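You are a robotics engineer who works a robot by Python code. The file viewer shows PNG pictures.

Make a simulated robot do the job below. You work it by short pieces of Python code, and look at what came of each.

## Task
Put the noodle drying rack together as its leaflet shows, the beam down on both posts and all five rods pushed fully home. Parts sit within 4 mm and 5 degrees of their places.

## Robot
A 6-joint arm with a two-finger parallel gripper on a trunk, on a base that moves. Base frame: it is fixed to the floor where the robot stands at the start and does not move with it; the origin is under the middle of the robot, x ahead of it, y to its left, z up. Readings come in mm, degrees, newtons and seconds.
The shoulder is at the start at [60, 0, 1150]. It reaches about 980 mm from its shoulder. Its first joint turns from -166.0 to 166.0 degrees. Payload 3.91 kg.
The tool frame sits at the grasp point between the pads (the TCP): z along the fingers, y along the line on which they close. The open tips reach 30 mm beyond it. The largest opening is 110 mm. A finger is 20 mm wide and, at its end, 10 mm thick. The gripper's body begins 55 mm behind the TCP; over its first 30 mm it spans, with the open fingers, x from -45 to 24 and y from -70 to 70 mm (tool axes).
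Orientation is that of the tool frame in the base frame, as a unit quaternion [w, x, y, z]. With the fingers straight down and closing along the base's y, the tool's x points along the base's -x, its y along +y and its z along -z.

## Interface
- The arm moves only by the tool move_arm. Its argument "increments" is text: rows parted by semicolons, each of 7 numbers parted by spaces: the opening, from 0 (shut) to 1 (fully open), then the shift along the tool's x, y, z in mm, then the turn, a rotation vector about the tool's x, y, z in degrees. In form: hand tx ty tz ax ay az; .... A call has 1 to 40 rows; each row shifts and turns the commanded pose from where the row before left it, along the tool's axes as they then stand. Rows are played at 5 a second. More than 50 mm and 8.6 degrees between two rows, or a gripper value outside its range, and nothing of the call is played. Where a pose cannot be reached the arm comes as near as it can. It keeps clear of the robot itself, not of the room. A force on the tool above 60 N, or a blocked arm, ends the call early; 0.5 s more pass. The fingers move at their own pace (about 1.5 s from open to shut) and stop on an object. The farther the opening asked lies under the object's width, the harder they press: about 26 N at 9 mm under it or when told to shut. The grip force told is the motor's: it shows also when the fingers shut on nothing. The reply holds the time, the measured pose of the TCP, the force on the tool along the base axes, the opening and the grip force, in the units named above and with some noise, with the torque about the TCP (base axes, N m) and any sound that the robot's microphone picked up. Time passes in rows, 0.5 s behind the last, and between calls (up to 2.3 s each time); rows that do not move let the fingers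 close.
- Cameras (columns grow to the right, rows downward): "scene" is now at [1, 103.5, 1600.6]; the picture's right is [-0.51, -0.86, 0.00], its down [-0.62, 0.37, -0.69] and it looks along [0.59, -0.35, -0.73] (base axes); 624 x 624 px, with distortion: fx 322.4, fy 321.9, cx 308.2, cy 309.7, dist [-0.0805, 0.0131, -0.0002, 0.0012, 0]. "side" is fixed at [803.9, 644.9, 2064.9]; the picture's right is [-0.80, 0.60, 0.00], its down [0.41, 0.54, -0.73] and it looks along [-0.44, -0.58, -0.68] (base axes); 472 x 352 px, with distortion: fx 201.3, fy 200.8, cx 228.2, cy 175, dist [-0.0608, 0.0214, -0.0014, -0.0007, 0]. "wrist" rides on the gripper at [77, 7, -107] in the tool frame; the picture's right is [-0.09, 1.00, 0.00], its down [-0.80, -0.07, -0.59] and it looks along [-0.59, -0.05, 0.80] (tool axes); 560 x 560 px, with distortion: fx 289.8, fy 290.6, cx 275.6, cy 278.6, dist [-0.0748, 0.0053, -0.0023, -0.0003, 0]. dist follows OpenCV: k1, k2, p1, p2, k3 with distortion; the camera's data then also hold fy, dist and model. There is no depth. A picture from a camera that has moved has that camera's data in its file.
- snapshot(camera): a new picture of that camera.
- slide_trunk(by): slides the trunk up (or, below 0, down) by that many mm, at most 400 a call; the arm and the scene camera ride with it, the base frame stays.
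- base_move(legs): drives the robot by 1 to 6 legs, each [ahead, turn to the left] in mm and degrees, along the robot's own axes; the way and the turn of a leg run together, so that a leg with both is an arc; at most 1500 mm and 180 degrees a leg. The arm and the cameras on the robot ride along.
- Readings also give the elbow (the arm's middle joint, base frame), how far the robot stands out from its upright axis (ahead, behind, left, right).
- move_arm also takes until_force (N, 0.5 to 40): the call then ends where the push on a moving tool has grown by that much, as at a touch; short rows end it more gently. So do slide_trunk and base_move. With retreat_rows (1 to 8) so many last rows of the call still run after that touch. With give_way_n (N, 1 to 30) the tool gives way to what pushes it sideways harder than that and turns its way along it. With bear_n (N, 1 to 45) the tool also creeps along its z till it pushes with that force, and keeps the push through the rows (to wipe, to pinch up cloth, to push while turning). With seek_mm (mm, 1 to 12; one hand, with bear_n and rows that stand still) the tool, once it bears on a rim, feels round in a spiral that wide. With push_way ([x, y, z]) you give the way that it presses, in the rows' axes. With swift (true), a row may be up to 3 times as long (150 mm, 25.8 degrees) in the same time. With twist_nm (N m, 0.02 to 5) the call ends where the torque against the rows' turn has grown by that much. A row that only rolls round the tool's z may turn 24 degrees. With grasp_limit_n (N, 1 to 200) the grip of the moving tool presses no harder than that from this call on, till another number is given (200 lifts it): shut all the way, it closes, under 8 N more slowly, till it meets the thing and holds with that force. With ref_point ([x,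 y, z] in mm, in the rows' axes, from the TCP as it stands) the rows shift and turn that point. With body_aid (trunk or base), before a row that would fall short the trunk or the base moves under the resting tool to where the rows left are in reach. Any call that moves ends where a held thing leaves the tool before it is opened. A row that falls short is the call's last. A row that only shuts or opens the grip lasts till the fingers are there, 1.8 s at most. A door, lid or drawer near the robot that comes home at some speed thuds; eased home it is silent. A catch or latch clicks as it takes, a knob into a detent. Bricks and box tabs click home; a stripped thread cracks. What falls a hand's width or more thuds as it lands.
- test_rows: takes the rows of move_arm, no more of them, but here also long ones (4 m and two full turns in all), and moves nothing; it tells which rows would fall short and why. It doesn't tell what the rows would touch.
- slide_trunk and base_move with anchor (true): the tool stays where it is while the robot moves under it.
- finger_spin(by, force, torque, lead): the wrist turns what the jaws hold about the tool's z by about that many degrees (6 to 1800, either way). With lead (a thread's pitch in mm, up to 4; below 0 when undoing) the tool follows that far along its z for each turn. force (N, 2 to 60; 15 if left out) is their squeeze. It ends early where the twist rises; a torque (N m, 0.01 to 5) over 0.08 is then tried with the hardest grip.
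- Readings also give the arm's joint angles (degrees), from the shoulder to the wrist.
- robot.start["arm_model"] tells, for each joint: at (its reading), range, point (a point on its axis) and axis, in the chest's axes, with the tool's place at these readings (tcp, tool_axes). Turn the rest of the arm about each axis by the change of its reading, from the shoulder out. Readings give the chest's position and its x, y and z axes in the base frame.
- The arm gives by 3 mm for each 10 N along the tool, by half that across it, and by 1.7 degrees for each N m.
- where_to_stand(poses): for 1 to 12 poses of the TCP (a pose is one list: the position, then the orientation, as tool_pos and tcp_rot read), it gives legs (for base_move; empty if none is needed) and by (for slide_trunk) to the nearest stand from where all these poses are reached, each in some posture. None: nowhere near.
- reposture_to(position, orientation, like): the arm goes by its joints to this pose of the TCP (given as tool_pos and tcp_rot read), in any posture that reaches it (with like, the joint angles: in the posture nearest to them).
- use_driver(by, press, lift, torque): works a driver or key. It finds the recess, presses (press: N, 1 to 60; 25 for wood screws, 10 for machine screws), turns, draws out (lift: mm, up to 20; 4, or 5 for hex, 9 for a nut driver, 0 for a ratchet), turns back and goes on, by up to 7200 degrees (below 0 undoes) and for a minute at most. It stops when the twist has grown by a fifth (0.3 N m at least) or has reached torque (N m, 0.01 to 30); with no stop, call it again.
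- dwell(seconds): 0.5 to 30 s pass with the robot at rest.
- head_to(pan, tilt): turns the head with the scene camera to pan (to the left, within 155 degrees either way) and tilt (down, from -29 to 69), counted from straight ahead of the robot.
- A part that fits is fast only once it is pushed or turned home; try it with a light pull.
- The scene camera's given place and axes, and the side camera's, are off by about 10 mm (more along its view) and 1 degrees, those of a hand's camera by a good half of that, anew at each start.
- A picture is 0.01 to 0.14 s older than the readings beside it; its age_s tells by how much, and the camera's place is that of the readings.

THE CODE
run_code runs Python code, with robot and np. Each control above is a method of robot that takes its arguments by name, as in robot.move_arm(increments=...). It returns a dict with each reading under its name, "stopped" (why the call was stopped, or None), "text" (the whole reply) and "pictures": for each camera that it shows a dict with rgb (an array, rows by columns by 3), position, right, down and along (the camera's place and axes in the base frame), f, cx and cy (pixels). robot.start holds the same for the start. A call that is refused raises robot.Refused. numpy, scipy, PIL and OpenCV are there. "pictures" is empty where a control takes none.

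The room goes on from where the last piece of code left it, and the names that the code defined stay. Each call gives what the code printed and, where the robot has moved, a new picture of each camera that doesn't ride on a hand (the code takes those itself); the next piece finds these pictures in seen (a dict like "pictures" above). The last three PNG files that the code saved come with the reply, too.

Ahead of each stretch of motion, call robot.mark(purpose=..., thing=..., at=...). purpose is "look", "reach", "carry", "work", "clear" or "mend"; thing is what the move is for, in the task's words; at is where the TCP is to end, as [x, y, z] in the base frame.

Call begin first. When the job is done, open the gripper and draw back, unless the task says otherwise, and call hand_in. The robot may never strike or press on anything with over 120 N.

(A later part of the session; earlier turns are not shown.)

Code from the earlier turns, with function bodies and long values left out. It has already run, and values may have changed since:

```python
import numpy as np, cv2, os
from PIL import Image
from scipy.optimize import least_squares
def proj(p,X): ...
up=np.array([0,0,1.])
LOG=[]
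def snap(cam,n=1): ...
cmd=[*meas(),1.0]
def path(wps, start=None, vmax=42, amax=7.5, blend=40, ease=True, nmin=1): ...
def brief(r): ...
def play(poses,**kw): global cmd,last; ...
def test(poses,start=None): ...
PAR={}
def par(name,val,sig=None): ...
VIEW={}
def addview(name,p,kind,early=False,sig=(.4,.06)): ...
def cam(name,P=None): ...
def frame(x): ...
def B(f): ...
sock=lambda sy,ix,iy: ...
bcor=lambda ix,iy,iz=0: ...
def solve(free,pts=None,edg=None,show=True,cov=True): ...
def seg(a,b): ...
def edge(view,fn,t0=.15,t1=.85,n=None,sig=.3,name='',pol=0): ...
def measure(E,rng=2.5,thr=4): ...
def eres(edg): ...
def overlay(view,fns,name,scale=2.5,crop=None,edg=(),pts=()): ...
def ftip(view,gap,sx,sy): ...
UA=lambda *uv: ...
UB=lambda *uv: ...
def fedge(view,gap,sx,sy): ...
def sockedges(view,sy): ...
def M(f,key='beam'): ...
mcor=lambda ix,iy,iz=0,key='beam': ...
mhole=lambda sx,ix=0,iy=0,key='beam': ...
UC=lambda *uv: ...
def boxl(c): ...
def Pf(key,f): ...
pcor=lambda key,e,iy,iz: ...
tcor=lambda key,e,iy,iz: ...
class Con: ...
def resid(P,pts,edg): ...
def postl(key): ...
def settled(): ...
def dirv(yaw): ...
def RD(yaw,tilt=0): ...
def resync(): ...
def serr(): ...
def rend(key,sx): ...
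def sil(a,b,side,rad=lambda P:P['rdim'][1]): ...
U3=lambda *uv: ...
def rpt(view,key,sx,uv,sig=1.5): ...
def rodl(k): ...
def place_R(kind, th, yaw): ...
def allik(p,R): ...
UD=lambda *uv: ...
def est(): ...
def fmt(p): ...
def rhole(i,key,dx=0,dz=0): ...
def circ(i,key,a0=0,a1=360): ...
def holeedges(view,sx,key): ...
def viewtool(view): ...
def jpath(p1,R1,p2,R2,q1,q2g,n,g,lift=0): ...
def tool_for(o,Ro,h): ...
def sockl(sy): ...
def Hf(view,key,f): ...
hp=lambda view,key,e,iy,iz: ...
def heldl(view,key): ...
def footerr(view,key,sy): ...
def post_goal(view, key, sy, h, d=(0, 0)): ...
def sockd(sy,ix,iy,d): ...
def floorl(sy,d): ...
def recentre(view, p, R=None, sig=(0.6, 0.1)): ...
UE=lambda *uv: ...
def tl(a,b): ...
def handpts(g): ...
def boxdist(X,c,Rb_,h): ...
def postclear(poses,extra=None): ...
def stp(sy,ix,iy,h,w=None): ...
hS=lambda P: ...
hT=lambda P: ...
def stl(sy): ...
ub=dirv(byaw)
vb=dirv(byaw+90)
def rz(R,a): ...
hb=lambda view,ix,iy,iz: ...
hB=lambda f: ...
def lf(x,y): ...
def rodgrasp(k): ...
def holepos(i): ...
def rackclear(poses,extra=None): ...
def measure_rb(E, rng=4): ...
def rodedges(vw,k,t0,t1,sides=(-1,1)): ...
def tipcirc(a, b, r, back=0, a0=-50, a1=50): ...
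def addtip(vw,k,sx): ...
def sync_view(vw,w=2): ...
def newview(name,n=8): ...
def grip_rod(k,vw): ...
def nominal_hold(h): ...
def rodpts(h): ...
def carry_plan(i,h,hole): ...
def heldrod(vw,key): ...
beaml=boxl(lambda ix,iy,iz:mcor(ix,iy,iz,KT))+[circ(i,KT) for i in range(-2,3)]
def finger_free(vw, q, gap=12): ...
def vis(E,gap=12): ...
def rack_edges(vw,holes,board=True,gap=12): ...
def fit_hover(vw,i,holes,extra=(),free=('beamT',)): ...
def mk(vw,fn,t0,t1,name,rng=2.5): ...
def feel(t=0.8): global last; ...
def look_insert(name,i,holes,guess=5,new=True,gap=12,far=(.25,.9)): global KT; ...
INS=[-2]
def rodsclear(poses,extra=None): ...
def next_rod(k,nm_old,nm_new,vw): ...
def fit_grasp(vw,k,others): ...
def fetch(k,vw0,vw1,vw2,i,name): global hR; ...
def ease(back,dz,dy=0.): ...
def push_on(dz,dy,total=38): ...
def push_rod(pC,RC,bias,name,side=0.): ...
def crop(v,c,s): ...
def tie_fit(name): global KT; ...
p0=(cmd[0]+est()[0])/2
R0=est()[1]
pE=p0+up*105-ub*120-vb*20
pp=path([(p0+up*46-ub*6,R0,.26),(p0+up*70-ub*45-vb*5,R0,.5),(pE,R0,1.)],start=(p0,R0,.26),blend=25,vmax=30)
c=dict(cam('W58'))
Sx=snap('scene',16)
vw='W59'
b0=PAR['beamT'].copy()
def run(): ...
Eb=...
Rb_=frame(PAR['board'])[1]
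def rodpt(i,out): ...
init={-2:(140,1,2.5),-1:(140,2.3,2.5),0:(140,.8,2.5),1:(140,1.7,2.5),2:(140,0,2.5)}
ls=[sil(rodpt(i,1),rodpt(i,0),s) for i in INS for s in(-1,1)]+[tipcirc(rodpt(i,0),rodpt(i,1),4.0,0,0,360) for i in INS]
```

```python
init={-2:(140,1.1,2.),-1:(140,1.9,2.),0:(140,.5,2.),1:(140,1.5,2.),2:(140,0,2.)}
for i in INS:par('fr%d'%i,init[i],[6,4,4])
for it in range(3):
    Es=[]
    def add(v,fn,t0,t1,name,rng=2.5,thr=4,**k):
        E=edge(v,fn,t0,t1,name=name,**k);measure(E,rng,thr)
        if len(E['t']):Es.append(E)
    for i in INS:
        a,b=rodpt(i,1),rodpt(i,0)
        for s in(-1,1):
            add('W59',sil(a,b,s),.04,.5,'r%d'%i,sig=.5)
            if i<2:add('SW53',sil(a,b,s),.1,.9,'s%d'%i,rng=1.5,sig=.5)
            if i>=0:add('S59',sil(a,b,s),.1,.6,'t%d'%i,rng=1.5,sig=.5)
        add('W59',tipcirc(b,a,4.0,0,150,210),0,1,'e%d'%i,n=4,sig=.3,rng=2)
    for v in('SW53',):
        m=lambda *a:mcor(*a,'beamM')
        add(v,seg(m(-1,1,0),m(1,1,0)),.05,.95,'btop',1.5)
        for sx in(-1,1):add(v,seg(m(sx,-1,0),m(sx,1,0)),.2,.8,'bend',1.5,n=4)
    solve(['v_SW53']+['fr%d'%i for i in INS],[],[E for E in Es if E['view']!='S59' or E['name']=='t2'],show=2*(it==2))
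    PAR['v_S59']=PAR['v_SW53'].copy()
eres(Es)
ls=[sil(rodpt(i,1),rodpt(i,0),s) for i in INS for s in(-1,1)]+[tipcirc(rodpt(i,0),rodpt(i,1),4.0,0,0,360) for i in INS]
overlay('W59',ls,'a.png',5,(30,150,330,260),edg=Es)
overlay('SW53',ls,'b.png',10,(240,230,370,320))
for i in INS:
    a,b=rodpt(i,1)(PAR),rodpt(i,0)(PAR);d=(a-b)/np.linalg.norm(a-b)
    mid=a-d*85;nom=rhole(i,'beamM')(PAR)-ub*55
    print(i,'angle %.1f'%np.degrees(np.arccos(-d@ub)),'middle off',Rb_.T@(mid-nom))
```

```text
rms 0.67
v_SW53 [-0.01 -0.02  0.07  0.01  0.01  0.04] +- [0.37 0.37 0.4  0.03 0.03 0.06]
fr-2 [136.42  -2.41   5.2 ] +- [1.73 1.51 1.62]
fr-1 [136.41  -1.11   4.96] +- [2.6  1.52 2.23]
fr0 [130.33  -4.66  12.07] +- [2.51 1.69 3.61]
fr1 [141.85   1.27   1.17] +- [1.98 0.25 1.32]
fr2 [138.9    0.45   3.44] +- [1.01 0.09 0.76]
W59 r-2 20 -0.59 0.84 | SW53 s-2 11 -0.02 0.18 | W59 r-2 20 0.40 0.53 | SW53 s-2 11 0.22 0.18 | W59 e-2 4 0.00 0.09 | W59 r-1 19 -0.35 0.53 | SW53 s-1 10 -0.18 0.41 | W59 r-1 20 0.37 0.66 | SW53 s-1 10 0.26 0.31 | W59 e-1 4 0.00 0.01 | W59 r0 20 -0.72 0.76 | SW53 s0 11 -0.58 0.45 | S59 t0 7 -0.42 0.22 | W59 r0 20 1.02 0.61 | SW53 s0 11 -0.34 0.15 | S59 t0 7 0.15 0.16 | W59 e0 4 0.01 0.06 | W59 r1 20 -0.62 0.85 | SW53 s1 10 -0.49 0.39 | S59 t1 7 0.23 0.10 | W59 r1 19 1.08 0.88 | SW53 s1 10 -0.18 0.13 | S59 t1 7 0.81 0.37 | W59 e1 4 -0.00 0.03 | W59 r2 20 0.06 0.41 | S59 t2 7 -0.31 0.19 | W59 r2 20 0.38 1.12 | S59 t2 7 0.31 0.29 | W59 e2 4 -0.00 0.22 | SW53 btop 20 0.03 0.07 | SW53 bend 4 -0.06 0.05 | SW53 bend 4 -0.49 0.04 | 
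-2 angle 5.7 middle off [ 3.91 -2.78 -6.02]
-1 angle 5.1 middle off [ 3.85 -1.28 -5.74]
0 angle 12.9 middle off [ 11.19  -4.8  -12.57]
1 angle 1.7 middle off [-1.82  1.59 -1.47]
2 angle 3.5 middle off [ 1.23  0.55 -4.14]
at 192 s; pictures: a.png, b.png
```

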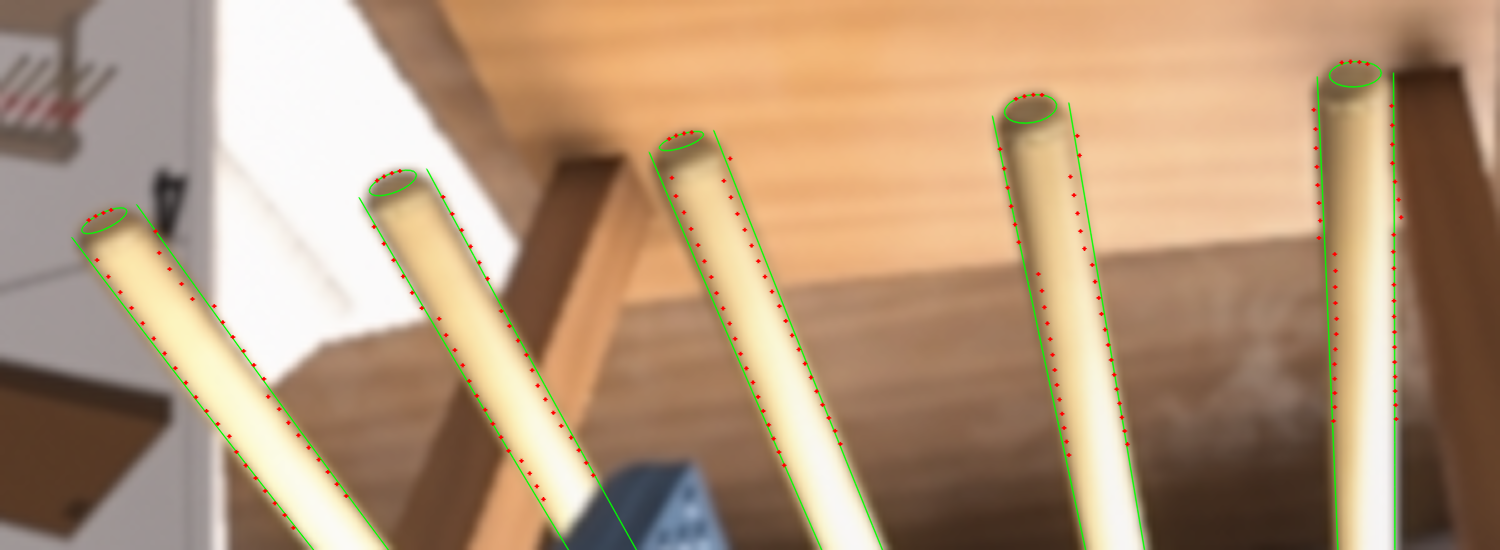

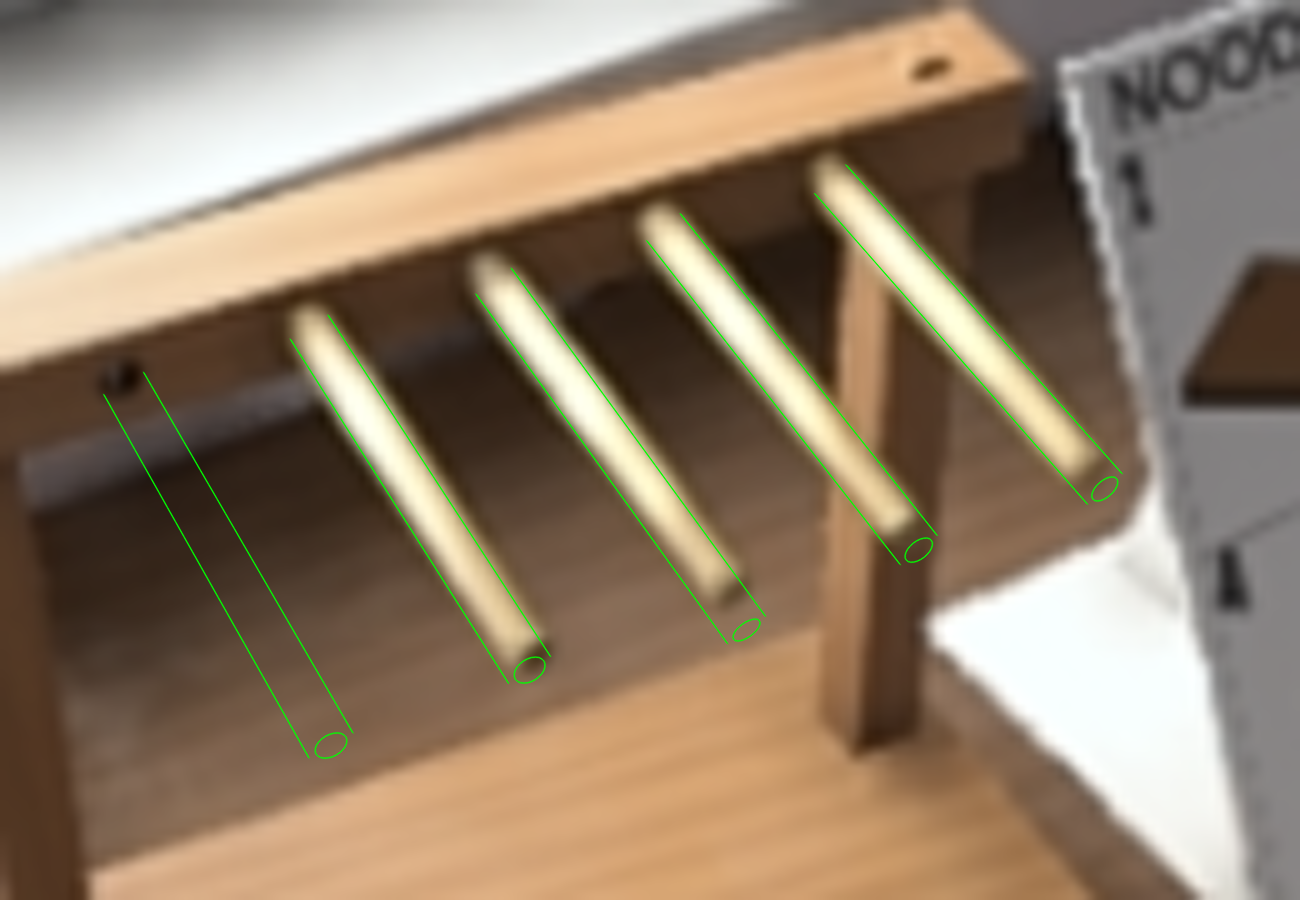

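```python
print([k for k in VIEW if k.startswith('W')][-28:])
init={-2:(140,1.1,1.7),-1:(140,1.9,1.7),0:(140,.5,1.7),1:(140,1.5,1.7),2:(140,0,1.7)}
for i in INS:par('fr%d'%i,init[i],[6,4,4])
for k in [k for k in VIEW if k.startswith('W')][-24:]:
    c=cam(k);pT,_=viewtool(k);r=Rb_.T@(pT-PAR['beamT'][:3])
    if abs(r[1])<200:print(k,r.round(0),[(i,proj(c,rodpt(i,1)(PAR))[0].round(0).tolist()) for i in INS if (np.abs(proj(c,rodpt(i,1)(PAR))[0]-280)<280).all()])
```

```text
['W32', 'W33', 'W34', 'W35', 'W36', 'W37', 'W38', 'W39', 'W40', 'W41', 'W42', 'W43', 'W44', 'W45', 'W46', 'W47', 'W48', 'W49', 'W50', 'W51', 'W52', 'W53', 'W54', 'W55', 'W56', 'W57', 'W58', 'W59']
W36 [ -57. -103.   -1.] []
W39 [-99. -53.   8.] [(-2, [128.0, 133.0]), (-1, [276.0, 114.0]), (0, [414.0, 103.0]), (1, [558.0, 97.0])]
W40 [-53. -51.   2.] []
W41 [-57. -52.   1.] []
W44 [-99.  -0.  12.] [(-2, [8.0, 148.0]), (-1, [133.0, 127.0]), (0, [262.0, 111.0]), (1, [416.0, 98.0]), (2, [541.0, 93.0])]
W45 [-82.   1.   4.] [(-1, [100.0, 86.0]), (0, [251.0, 63.0]), (1, [433.0, 48.0])]
W46 [-53.   1.   5.] []
W47 [-59.   2.   4.] [(-1, [60.0, 1.0])]
W50 [-100.   52.    9.] [(-1, [13.0, 155.0]), (0, [125.0, 136.0]), (1, [271.0, 118.0]), (2, [406.0, 106.0])]
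W51 [-53.  52.   1.] []
W52 [-59.  51.   0.] [(0, [47.0, 1.0])]
W55 [-96. 103.   9.] [(1, [129.0, 122.0]), (2, [261.0, 106.0])]
W56 [-50. 105.   1.] []
W57 [-57. 105.   2.] []
W58 [-58. 106.   0.] []
W59 [-177.   84.  103.] [(-2, [52.0, 195.0]), (-1, [111.0, 187.0]), (0, [168.0, 180.0]), (1, [237.0, 172.0]), (2, [299.0, 166.0])]
at 192 s; pictures: none, as the robot has not moved
```

```python
pairs=[('W39',-2),('W44',-1),('W50',0),('W55',1)]+[('W59',i) for i in INS]+[('W50',-1),('W44',-2),('W55',0)]
tiles=[];ORG={}
for v,i in pairs:
    c=cam(v);q=proj(c,rodpt(i,1)(PAR))[0];h=30 if v!='W59' else 15
    x0,y0=int(max(0,round(q[0])-h)),int(round(q[1])-h+ (6 if v!='W59' else 2));s=360/(2*h)
    overlay(v,[tipcirc(rodpt(i,0),rodpt(i,1),4.0,0,0,360),tipcirc(rodpt(i,0),rodpt(i,1),PAR['rdim'][1],2.5,-90,90)],'t.png',s,(x0,y0,x0+2*h,y0+2*h))
    im=np.array(Image.open('t.png'));cv2.putText(im,'%s %d'%(v,i),(5,20),0,.7,(255,0,0),2);tiles.append(im);ORG[v,i]=(x0,y0,s)
Image.fromarray(np.vstack([np.hstack(tiles[j:j+4]) for j in(0,4,8)])).save('a.png');print(PAR['rdim'])
```

```text
[84.63  5.89]
at 192 s; pictures: t.png, a.png
```

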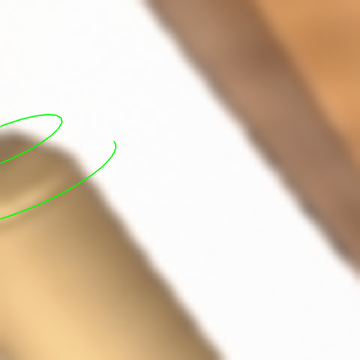

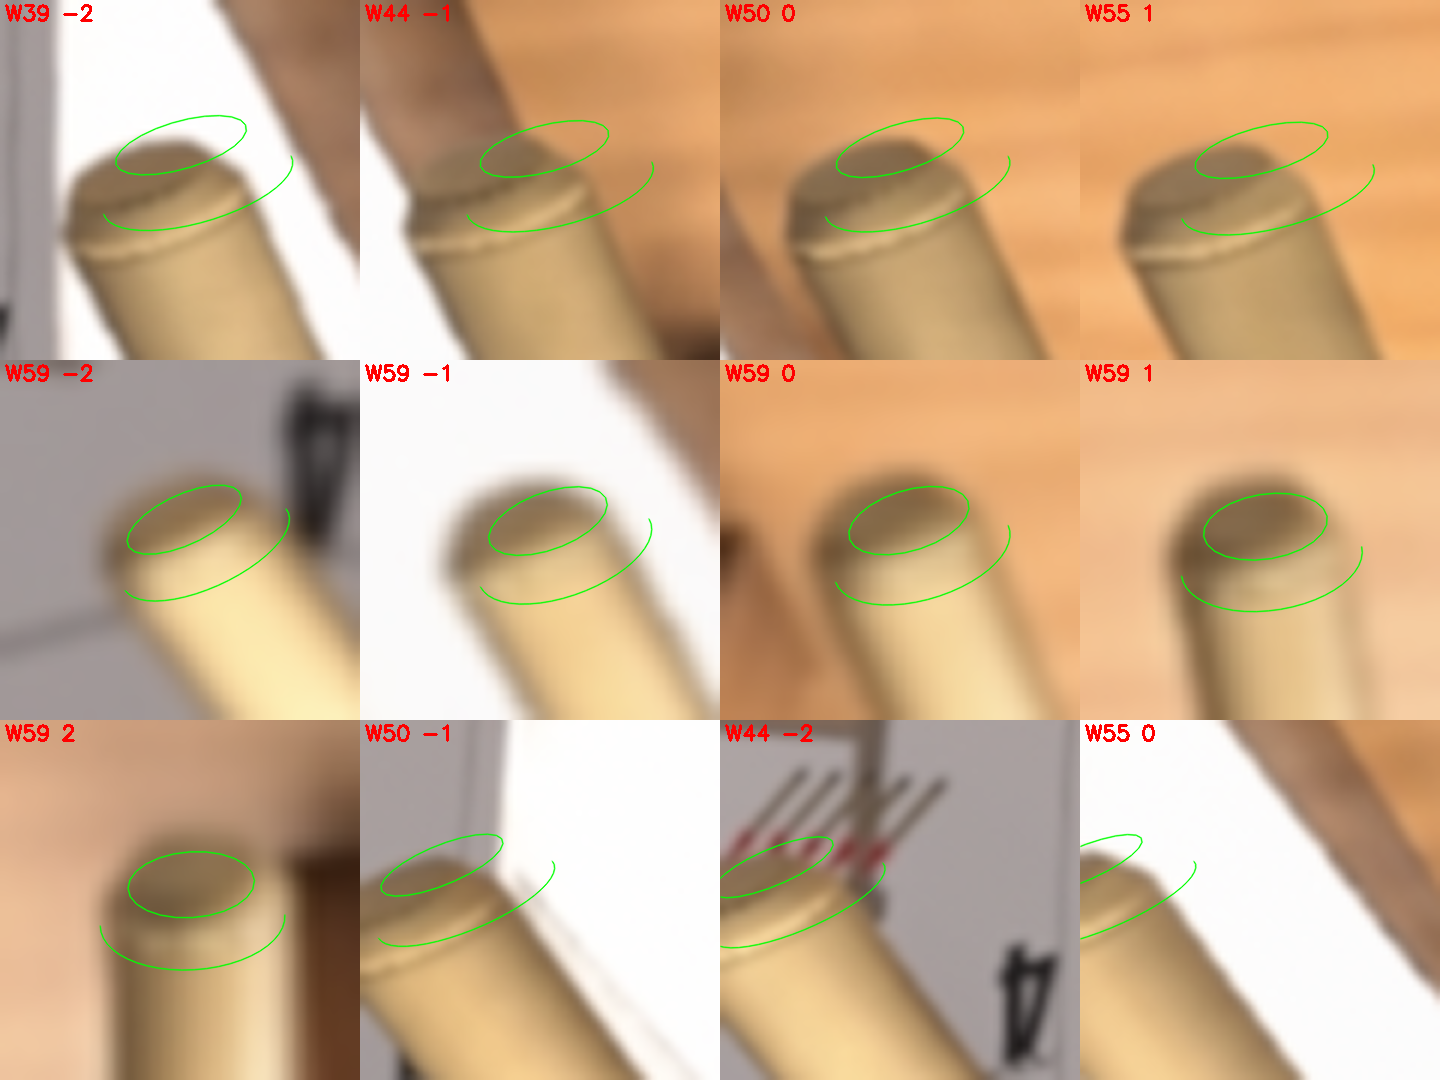

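```python
picks={('W39',-2):(143,176),('W44',-1):(123,172),('W50',0):(145,174),('W55',1):(126,178),
('W59',-2):(175,152),('W59',-1):(167,157),('W59',0):(173,153),('W59',1):(172,156),('W59',2):(188,160)}
UV={k:(np.array(v)+.5)/ORG[k][2]-.5+np.array(ORG[k][:2]) for k,v in picks.items()}
def endp(i,key,L,ya,dr):
    d=-ub+vb*np.tan(np.radians(ya))-up*np.tan(np.radians(dr));d/=np.linalg.norm(d)
    return rhole(i,key)(PAR)+ub*15+d*(L+15)
for i in INS:
    obs=[(v,UV[v,j]) for (v,j) in UV if j==i]
    def f(x):
        o=[(proj(cam(v),endp(i,'beamM' if v=='W59' else 'beamT',*x))[0]-uv)/(.5 if v=='W59' else 1.2) for v,uv in obs]
        return np.concatenate(o+[[(x[0]-139.5)/(20 if len(obs)>1 else .5)]])
    o=least_squares(f,[140,1,1.7]);sd=np.sqrt(np.diag(np.linalg.pinv(o.jac.T@o.jac)))
    print(i,'out, yaw, sag',o.x,'+-',sd,'res',o.fun.round(1))
    def g(x):return (proj(cam('W59'),endp(i,'beamM',139.5,*x))[0]-UV['W59',i])
    o2=least_squares(g,[1,1.7]);print('    with 139.5 out: yaw, sag',o2.x,'total %.1f'%np.hypot(*o2.x))
    PAR['fr%d'%i]=o.x.copy()
PAR['v_SW53']*=0;PAR['v_S59']*=0
ls=[sil(rodpt(i,1),rodpt(i,0),s) for i in INS for s in(-1,1)]+[tipcirc(rodpt(i,0),rodpt(i,1),4.0,0,0,360) for i in INS]
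overlay('S59',ls,'b.png',10,(240,230,370,320));overlay('SW53',ls,'a.png',10,(240,230,370,320))
```

```text
-2 out, yaw, sag [137.02  -1.33   4.18] +- [0.79 0.53 0.71] res [-0.  -0.1  0.   0.1 -0.1]
    with 139.5 out: yaw, sag [0.32 2.42] total 2.4
-1 out, yaw, sag [136.7   -0.79   4.57] +- [1.29 0.72 1.18] res [ 2.5  0.9 -2.2 -0.7 -0.1]
    with 139.5 out: yaw, sag [1.04 2.27] total 2.5
0 out, yaw, sag [140.16  -0.07   1.63] +- [1.29 0.49 0.97] res [ 1.6 -1.7 -1.4  1.5  0. ]
    with 139.5 out: yaw, sag [-0.13  2.43] total 2.4
1 out, yaw, sag [142.13   1.26   0.2 ] +- [0.66 0.18 0.46] res [ 1.3 -2.9 -1.2  2.6  0.1]
    with 139.5 out: yaw, sag [1.1  2.53] total 2.8
2 out, yaw, sag [139.5   -0.03   2.21] +- [0.5  0.14 0.43] res [ 0. -0.  0.]
    with 139.5 out: yaw, sag [-0.03  2.21] total 2.2
at 192 s; pictures: b.png, a.png
```

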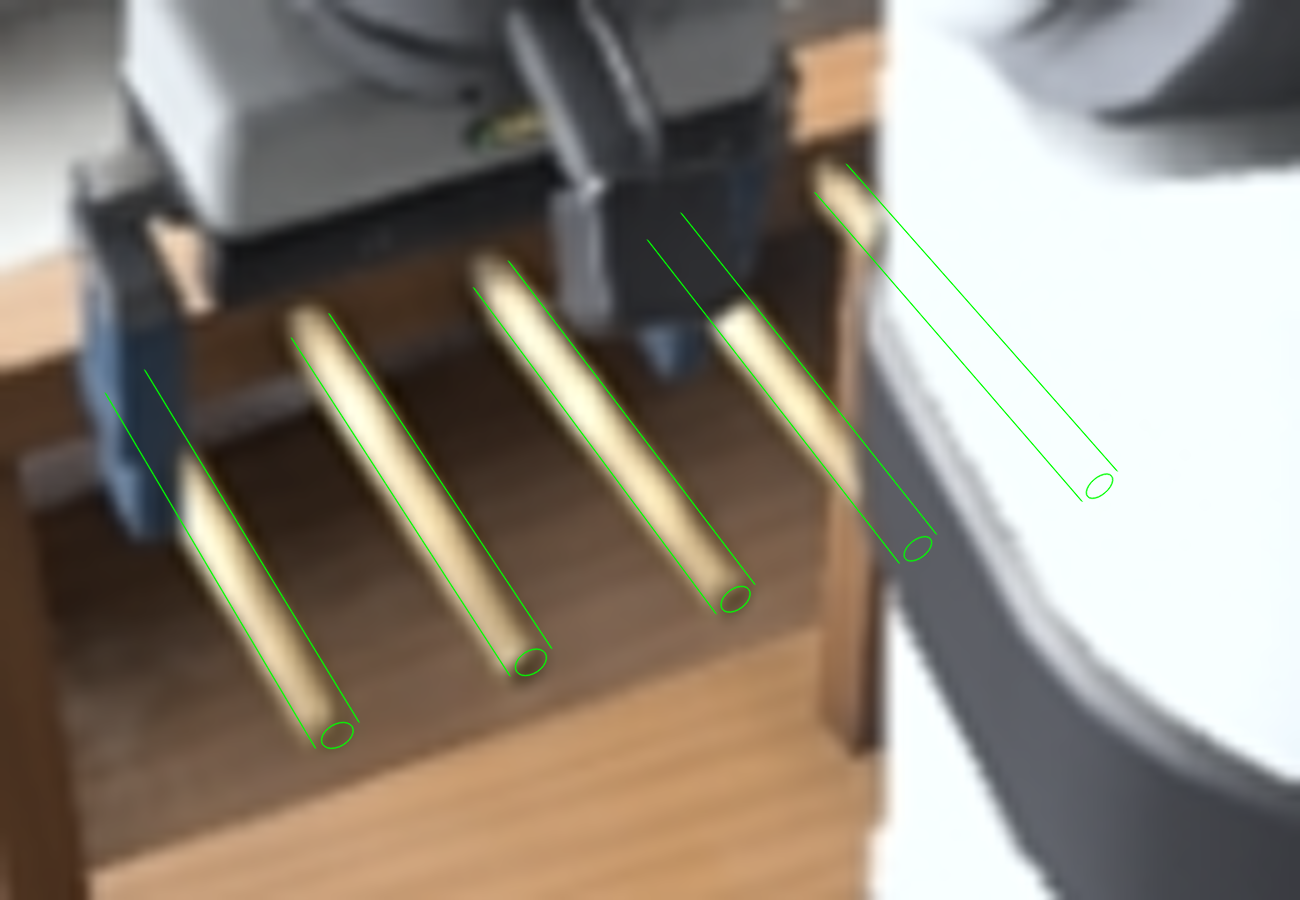

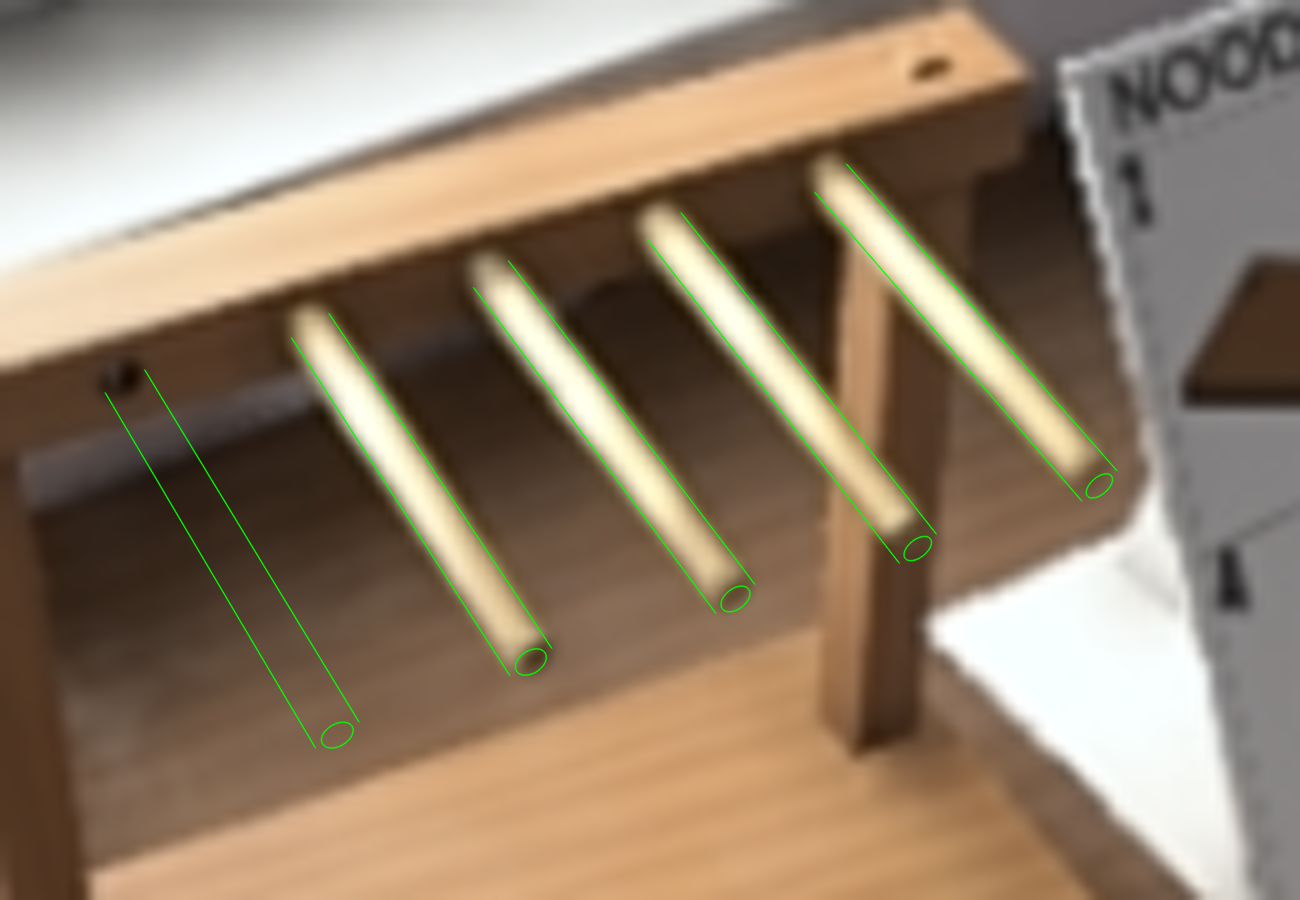

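```python
r=robot.dwell(seconds=4);last=r;LOG.append(r);brief(r)
newview('W60')
A=cam('W59')['rgb'].astype(np.float32).mean(2);B=cam('W60')['rgb'].astype(np.float32).mean(2)
def shift(x0,y0,x1,y1):
    w=np.eye(2,3,dtype=np.float32)
    try: cv2.findTransformECC(A[y0:y1,x0:x1].copy(),B[y0:y1,x0:x1].copy(),w,cv2.MOTION_TRANSLATION,(3,100,1e-6),None,1)
    except Exception as e: return None
    return w[:,2].round(2)
print('board corners',shift(320,42,345,65),shift(78,75,102,100))
print('beam corners',shift(345,260,372,295),shift(76,282,98,300))
for i in INS:
    x,y=UV['W59',i].round().astype(int);print('rod',i,shift(x-12,y-8,x+12,y+14))
Image.fromarray(crop('W60',(0,30,420,350),3)[::-1,::-1].copy()).save('a.png')
```

```text
t 195.9 pos [520.8, -408.1, 1182.6] F [-0.6, 0.1, -0.6] T [-0.03, 0.0, 0.0] gap 109.4 grip 0.1 J [18.3, 1.8, 0.0, 121.0, 5.8, 42.5, -18.6] stop None
   > mean force: [-0.02, -0.1, -0.02]
board corners [-0.11  0.1 ] [0.09 0.12]
beam corners [-0.34 -0.04] [ 0.18 -0.18]
rod -2 [ 0.1  -0.05]
rod -1 [ 0.08 -0.02]
rod 0 [ 0.03 -0.02]
rod 1 [-0.06 -0.02]
rod 2 [-0.13  0.03]
at 196 s; pictures: scene, side, a.png
```

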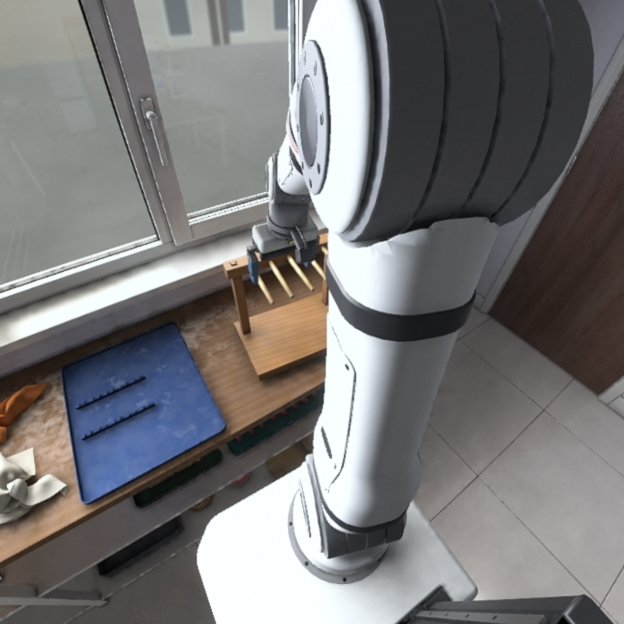

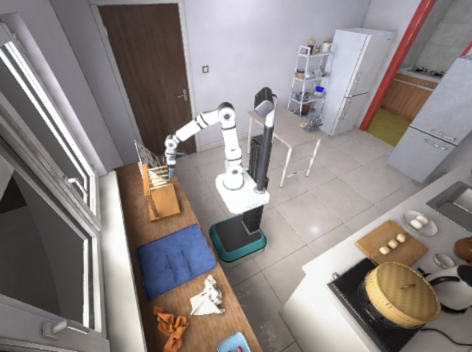

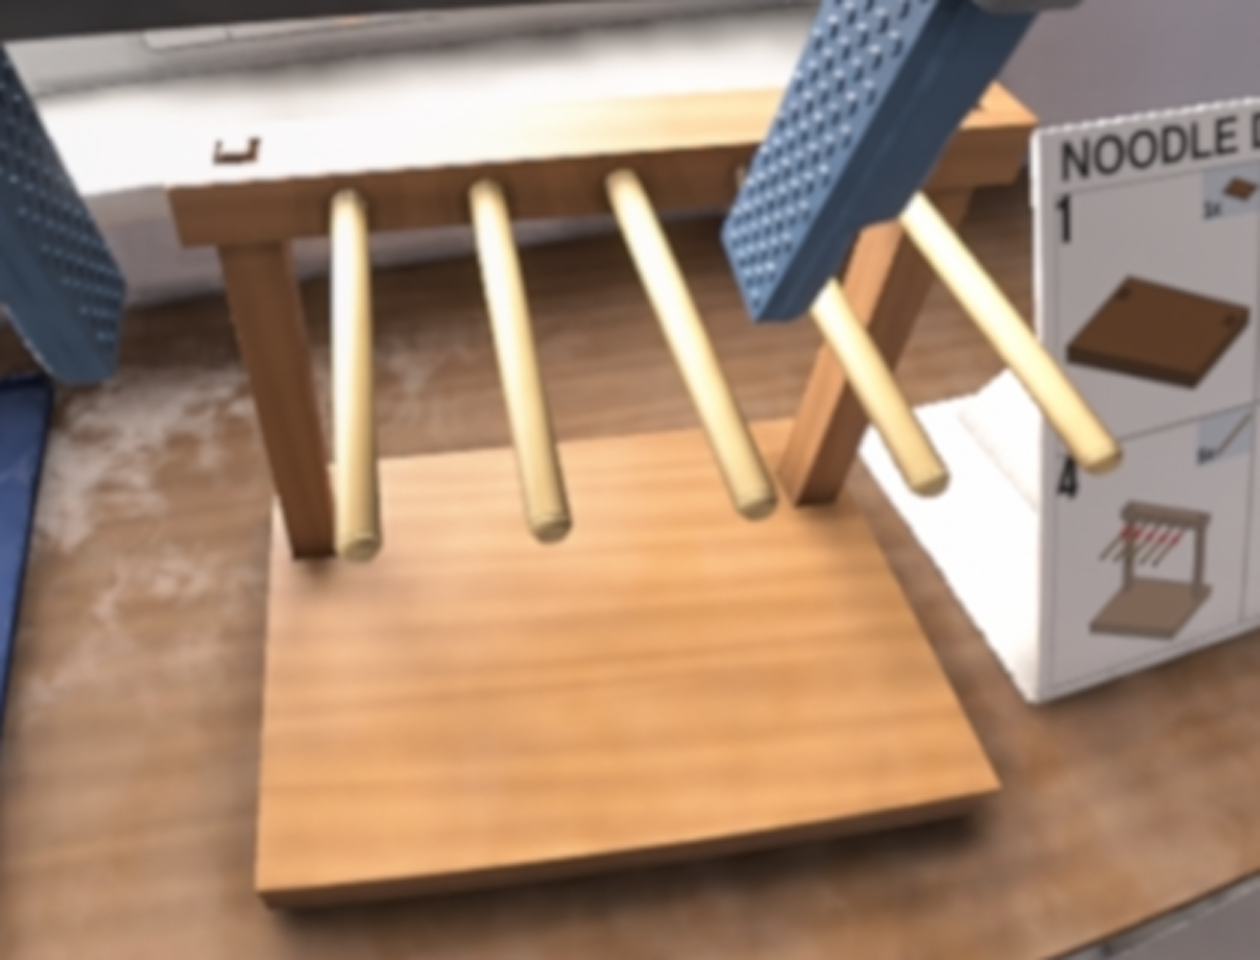

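Request:
hand_in()

```text
Handed in.
```

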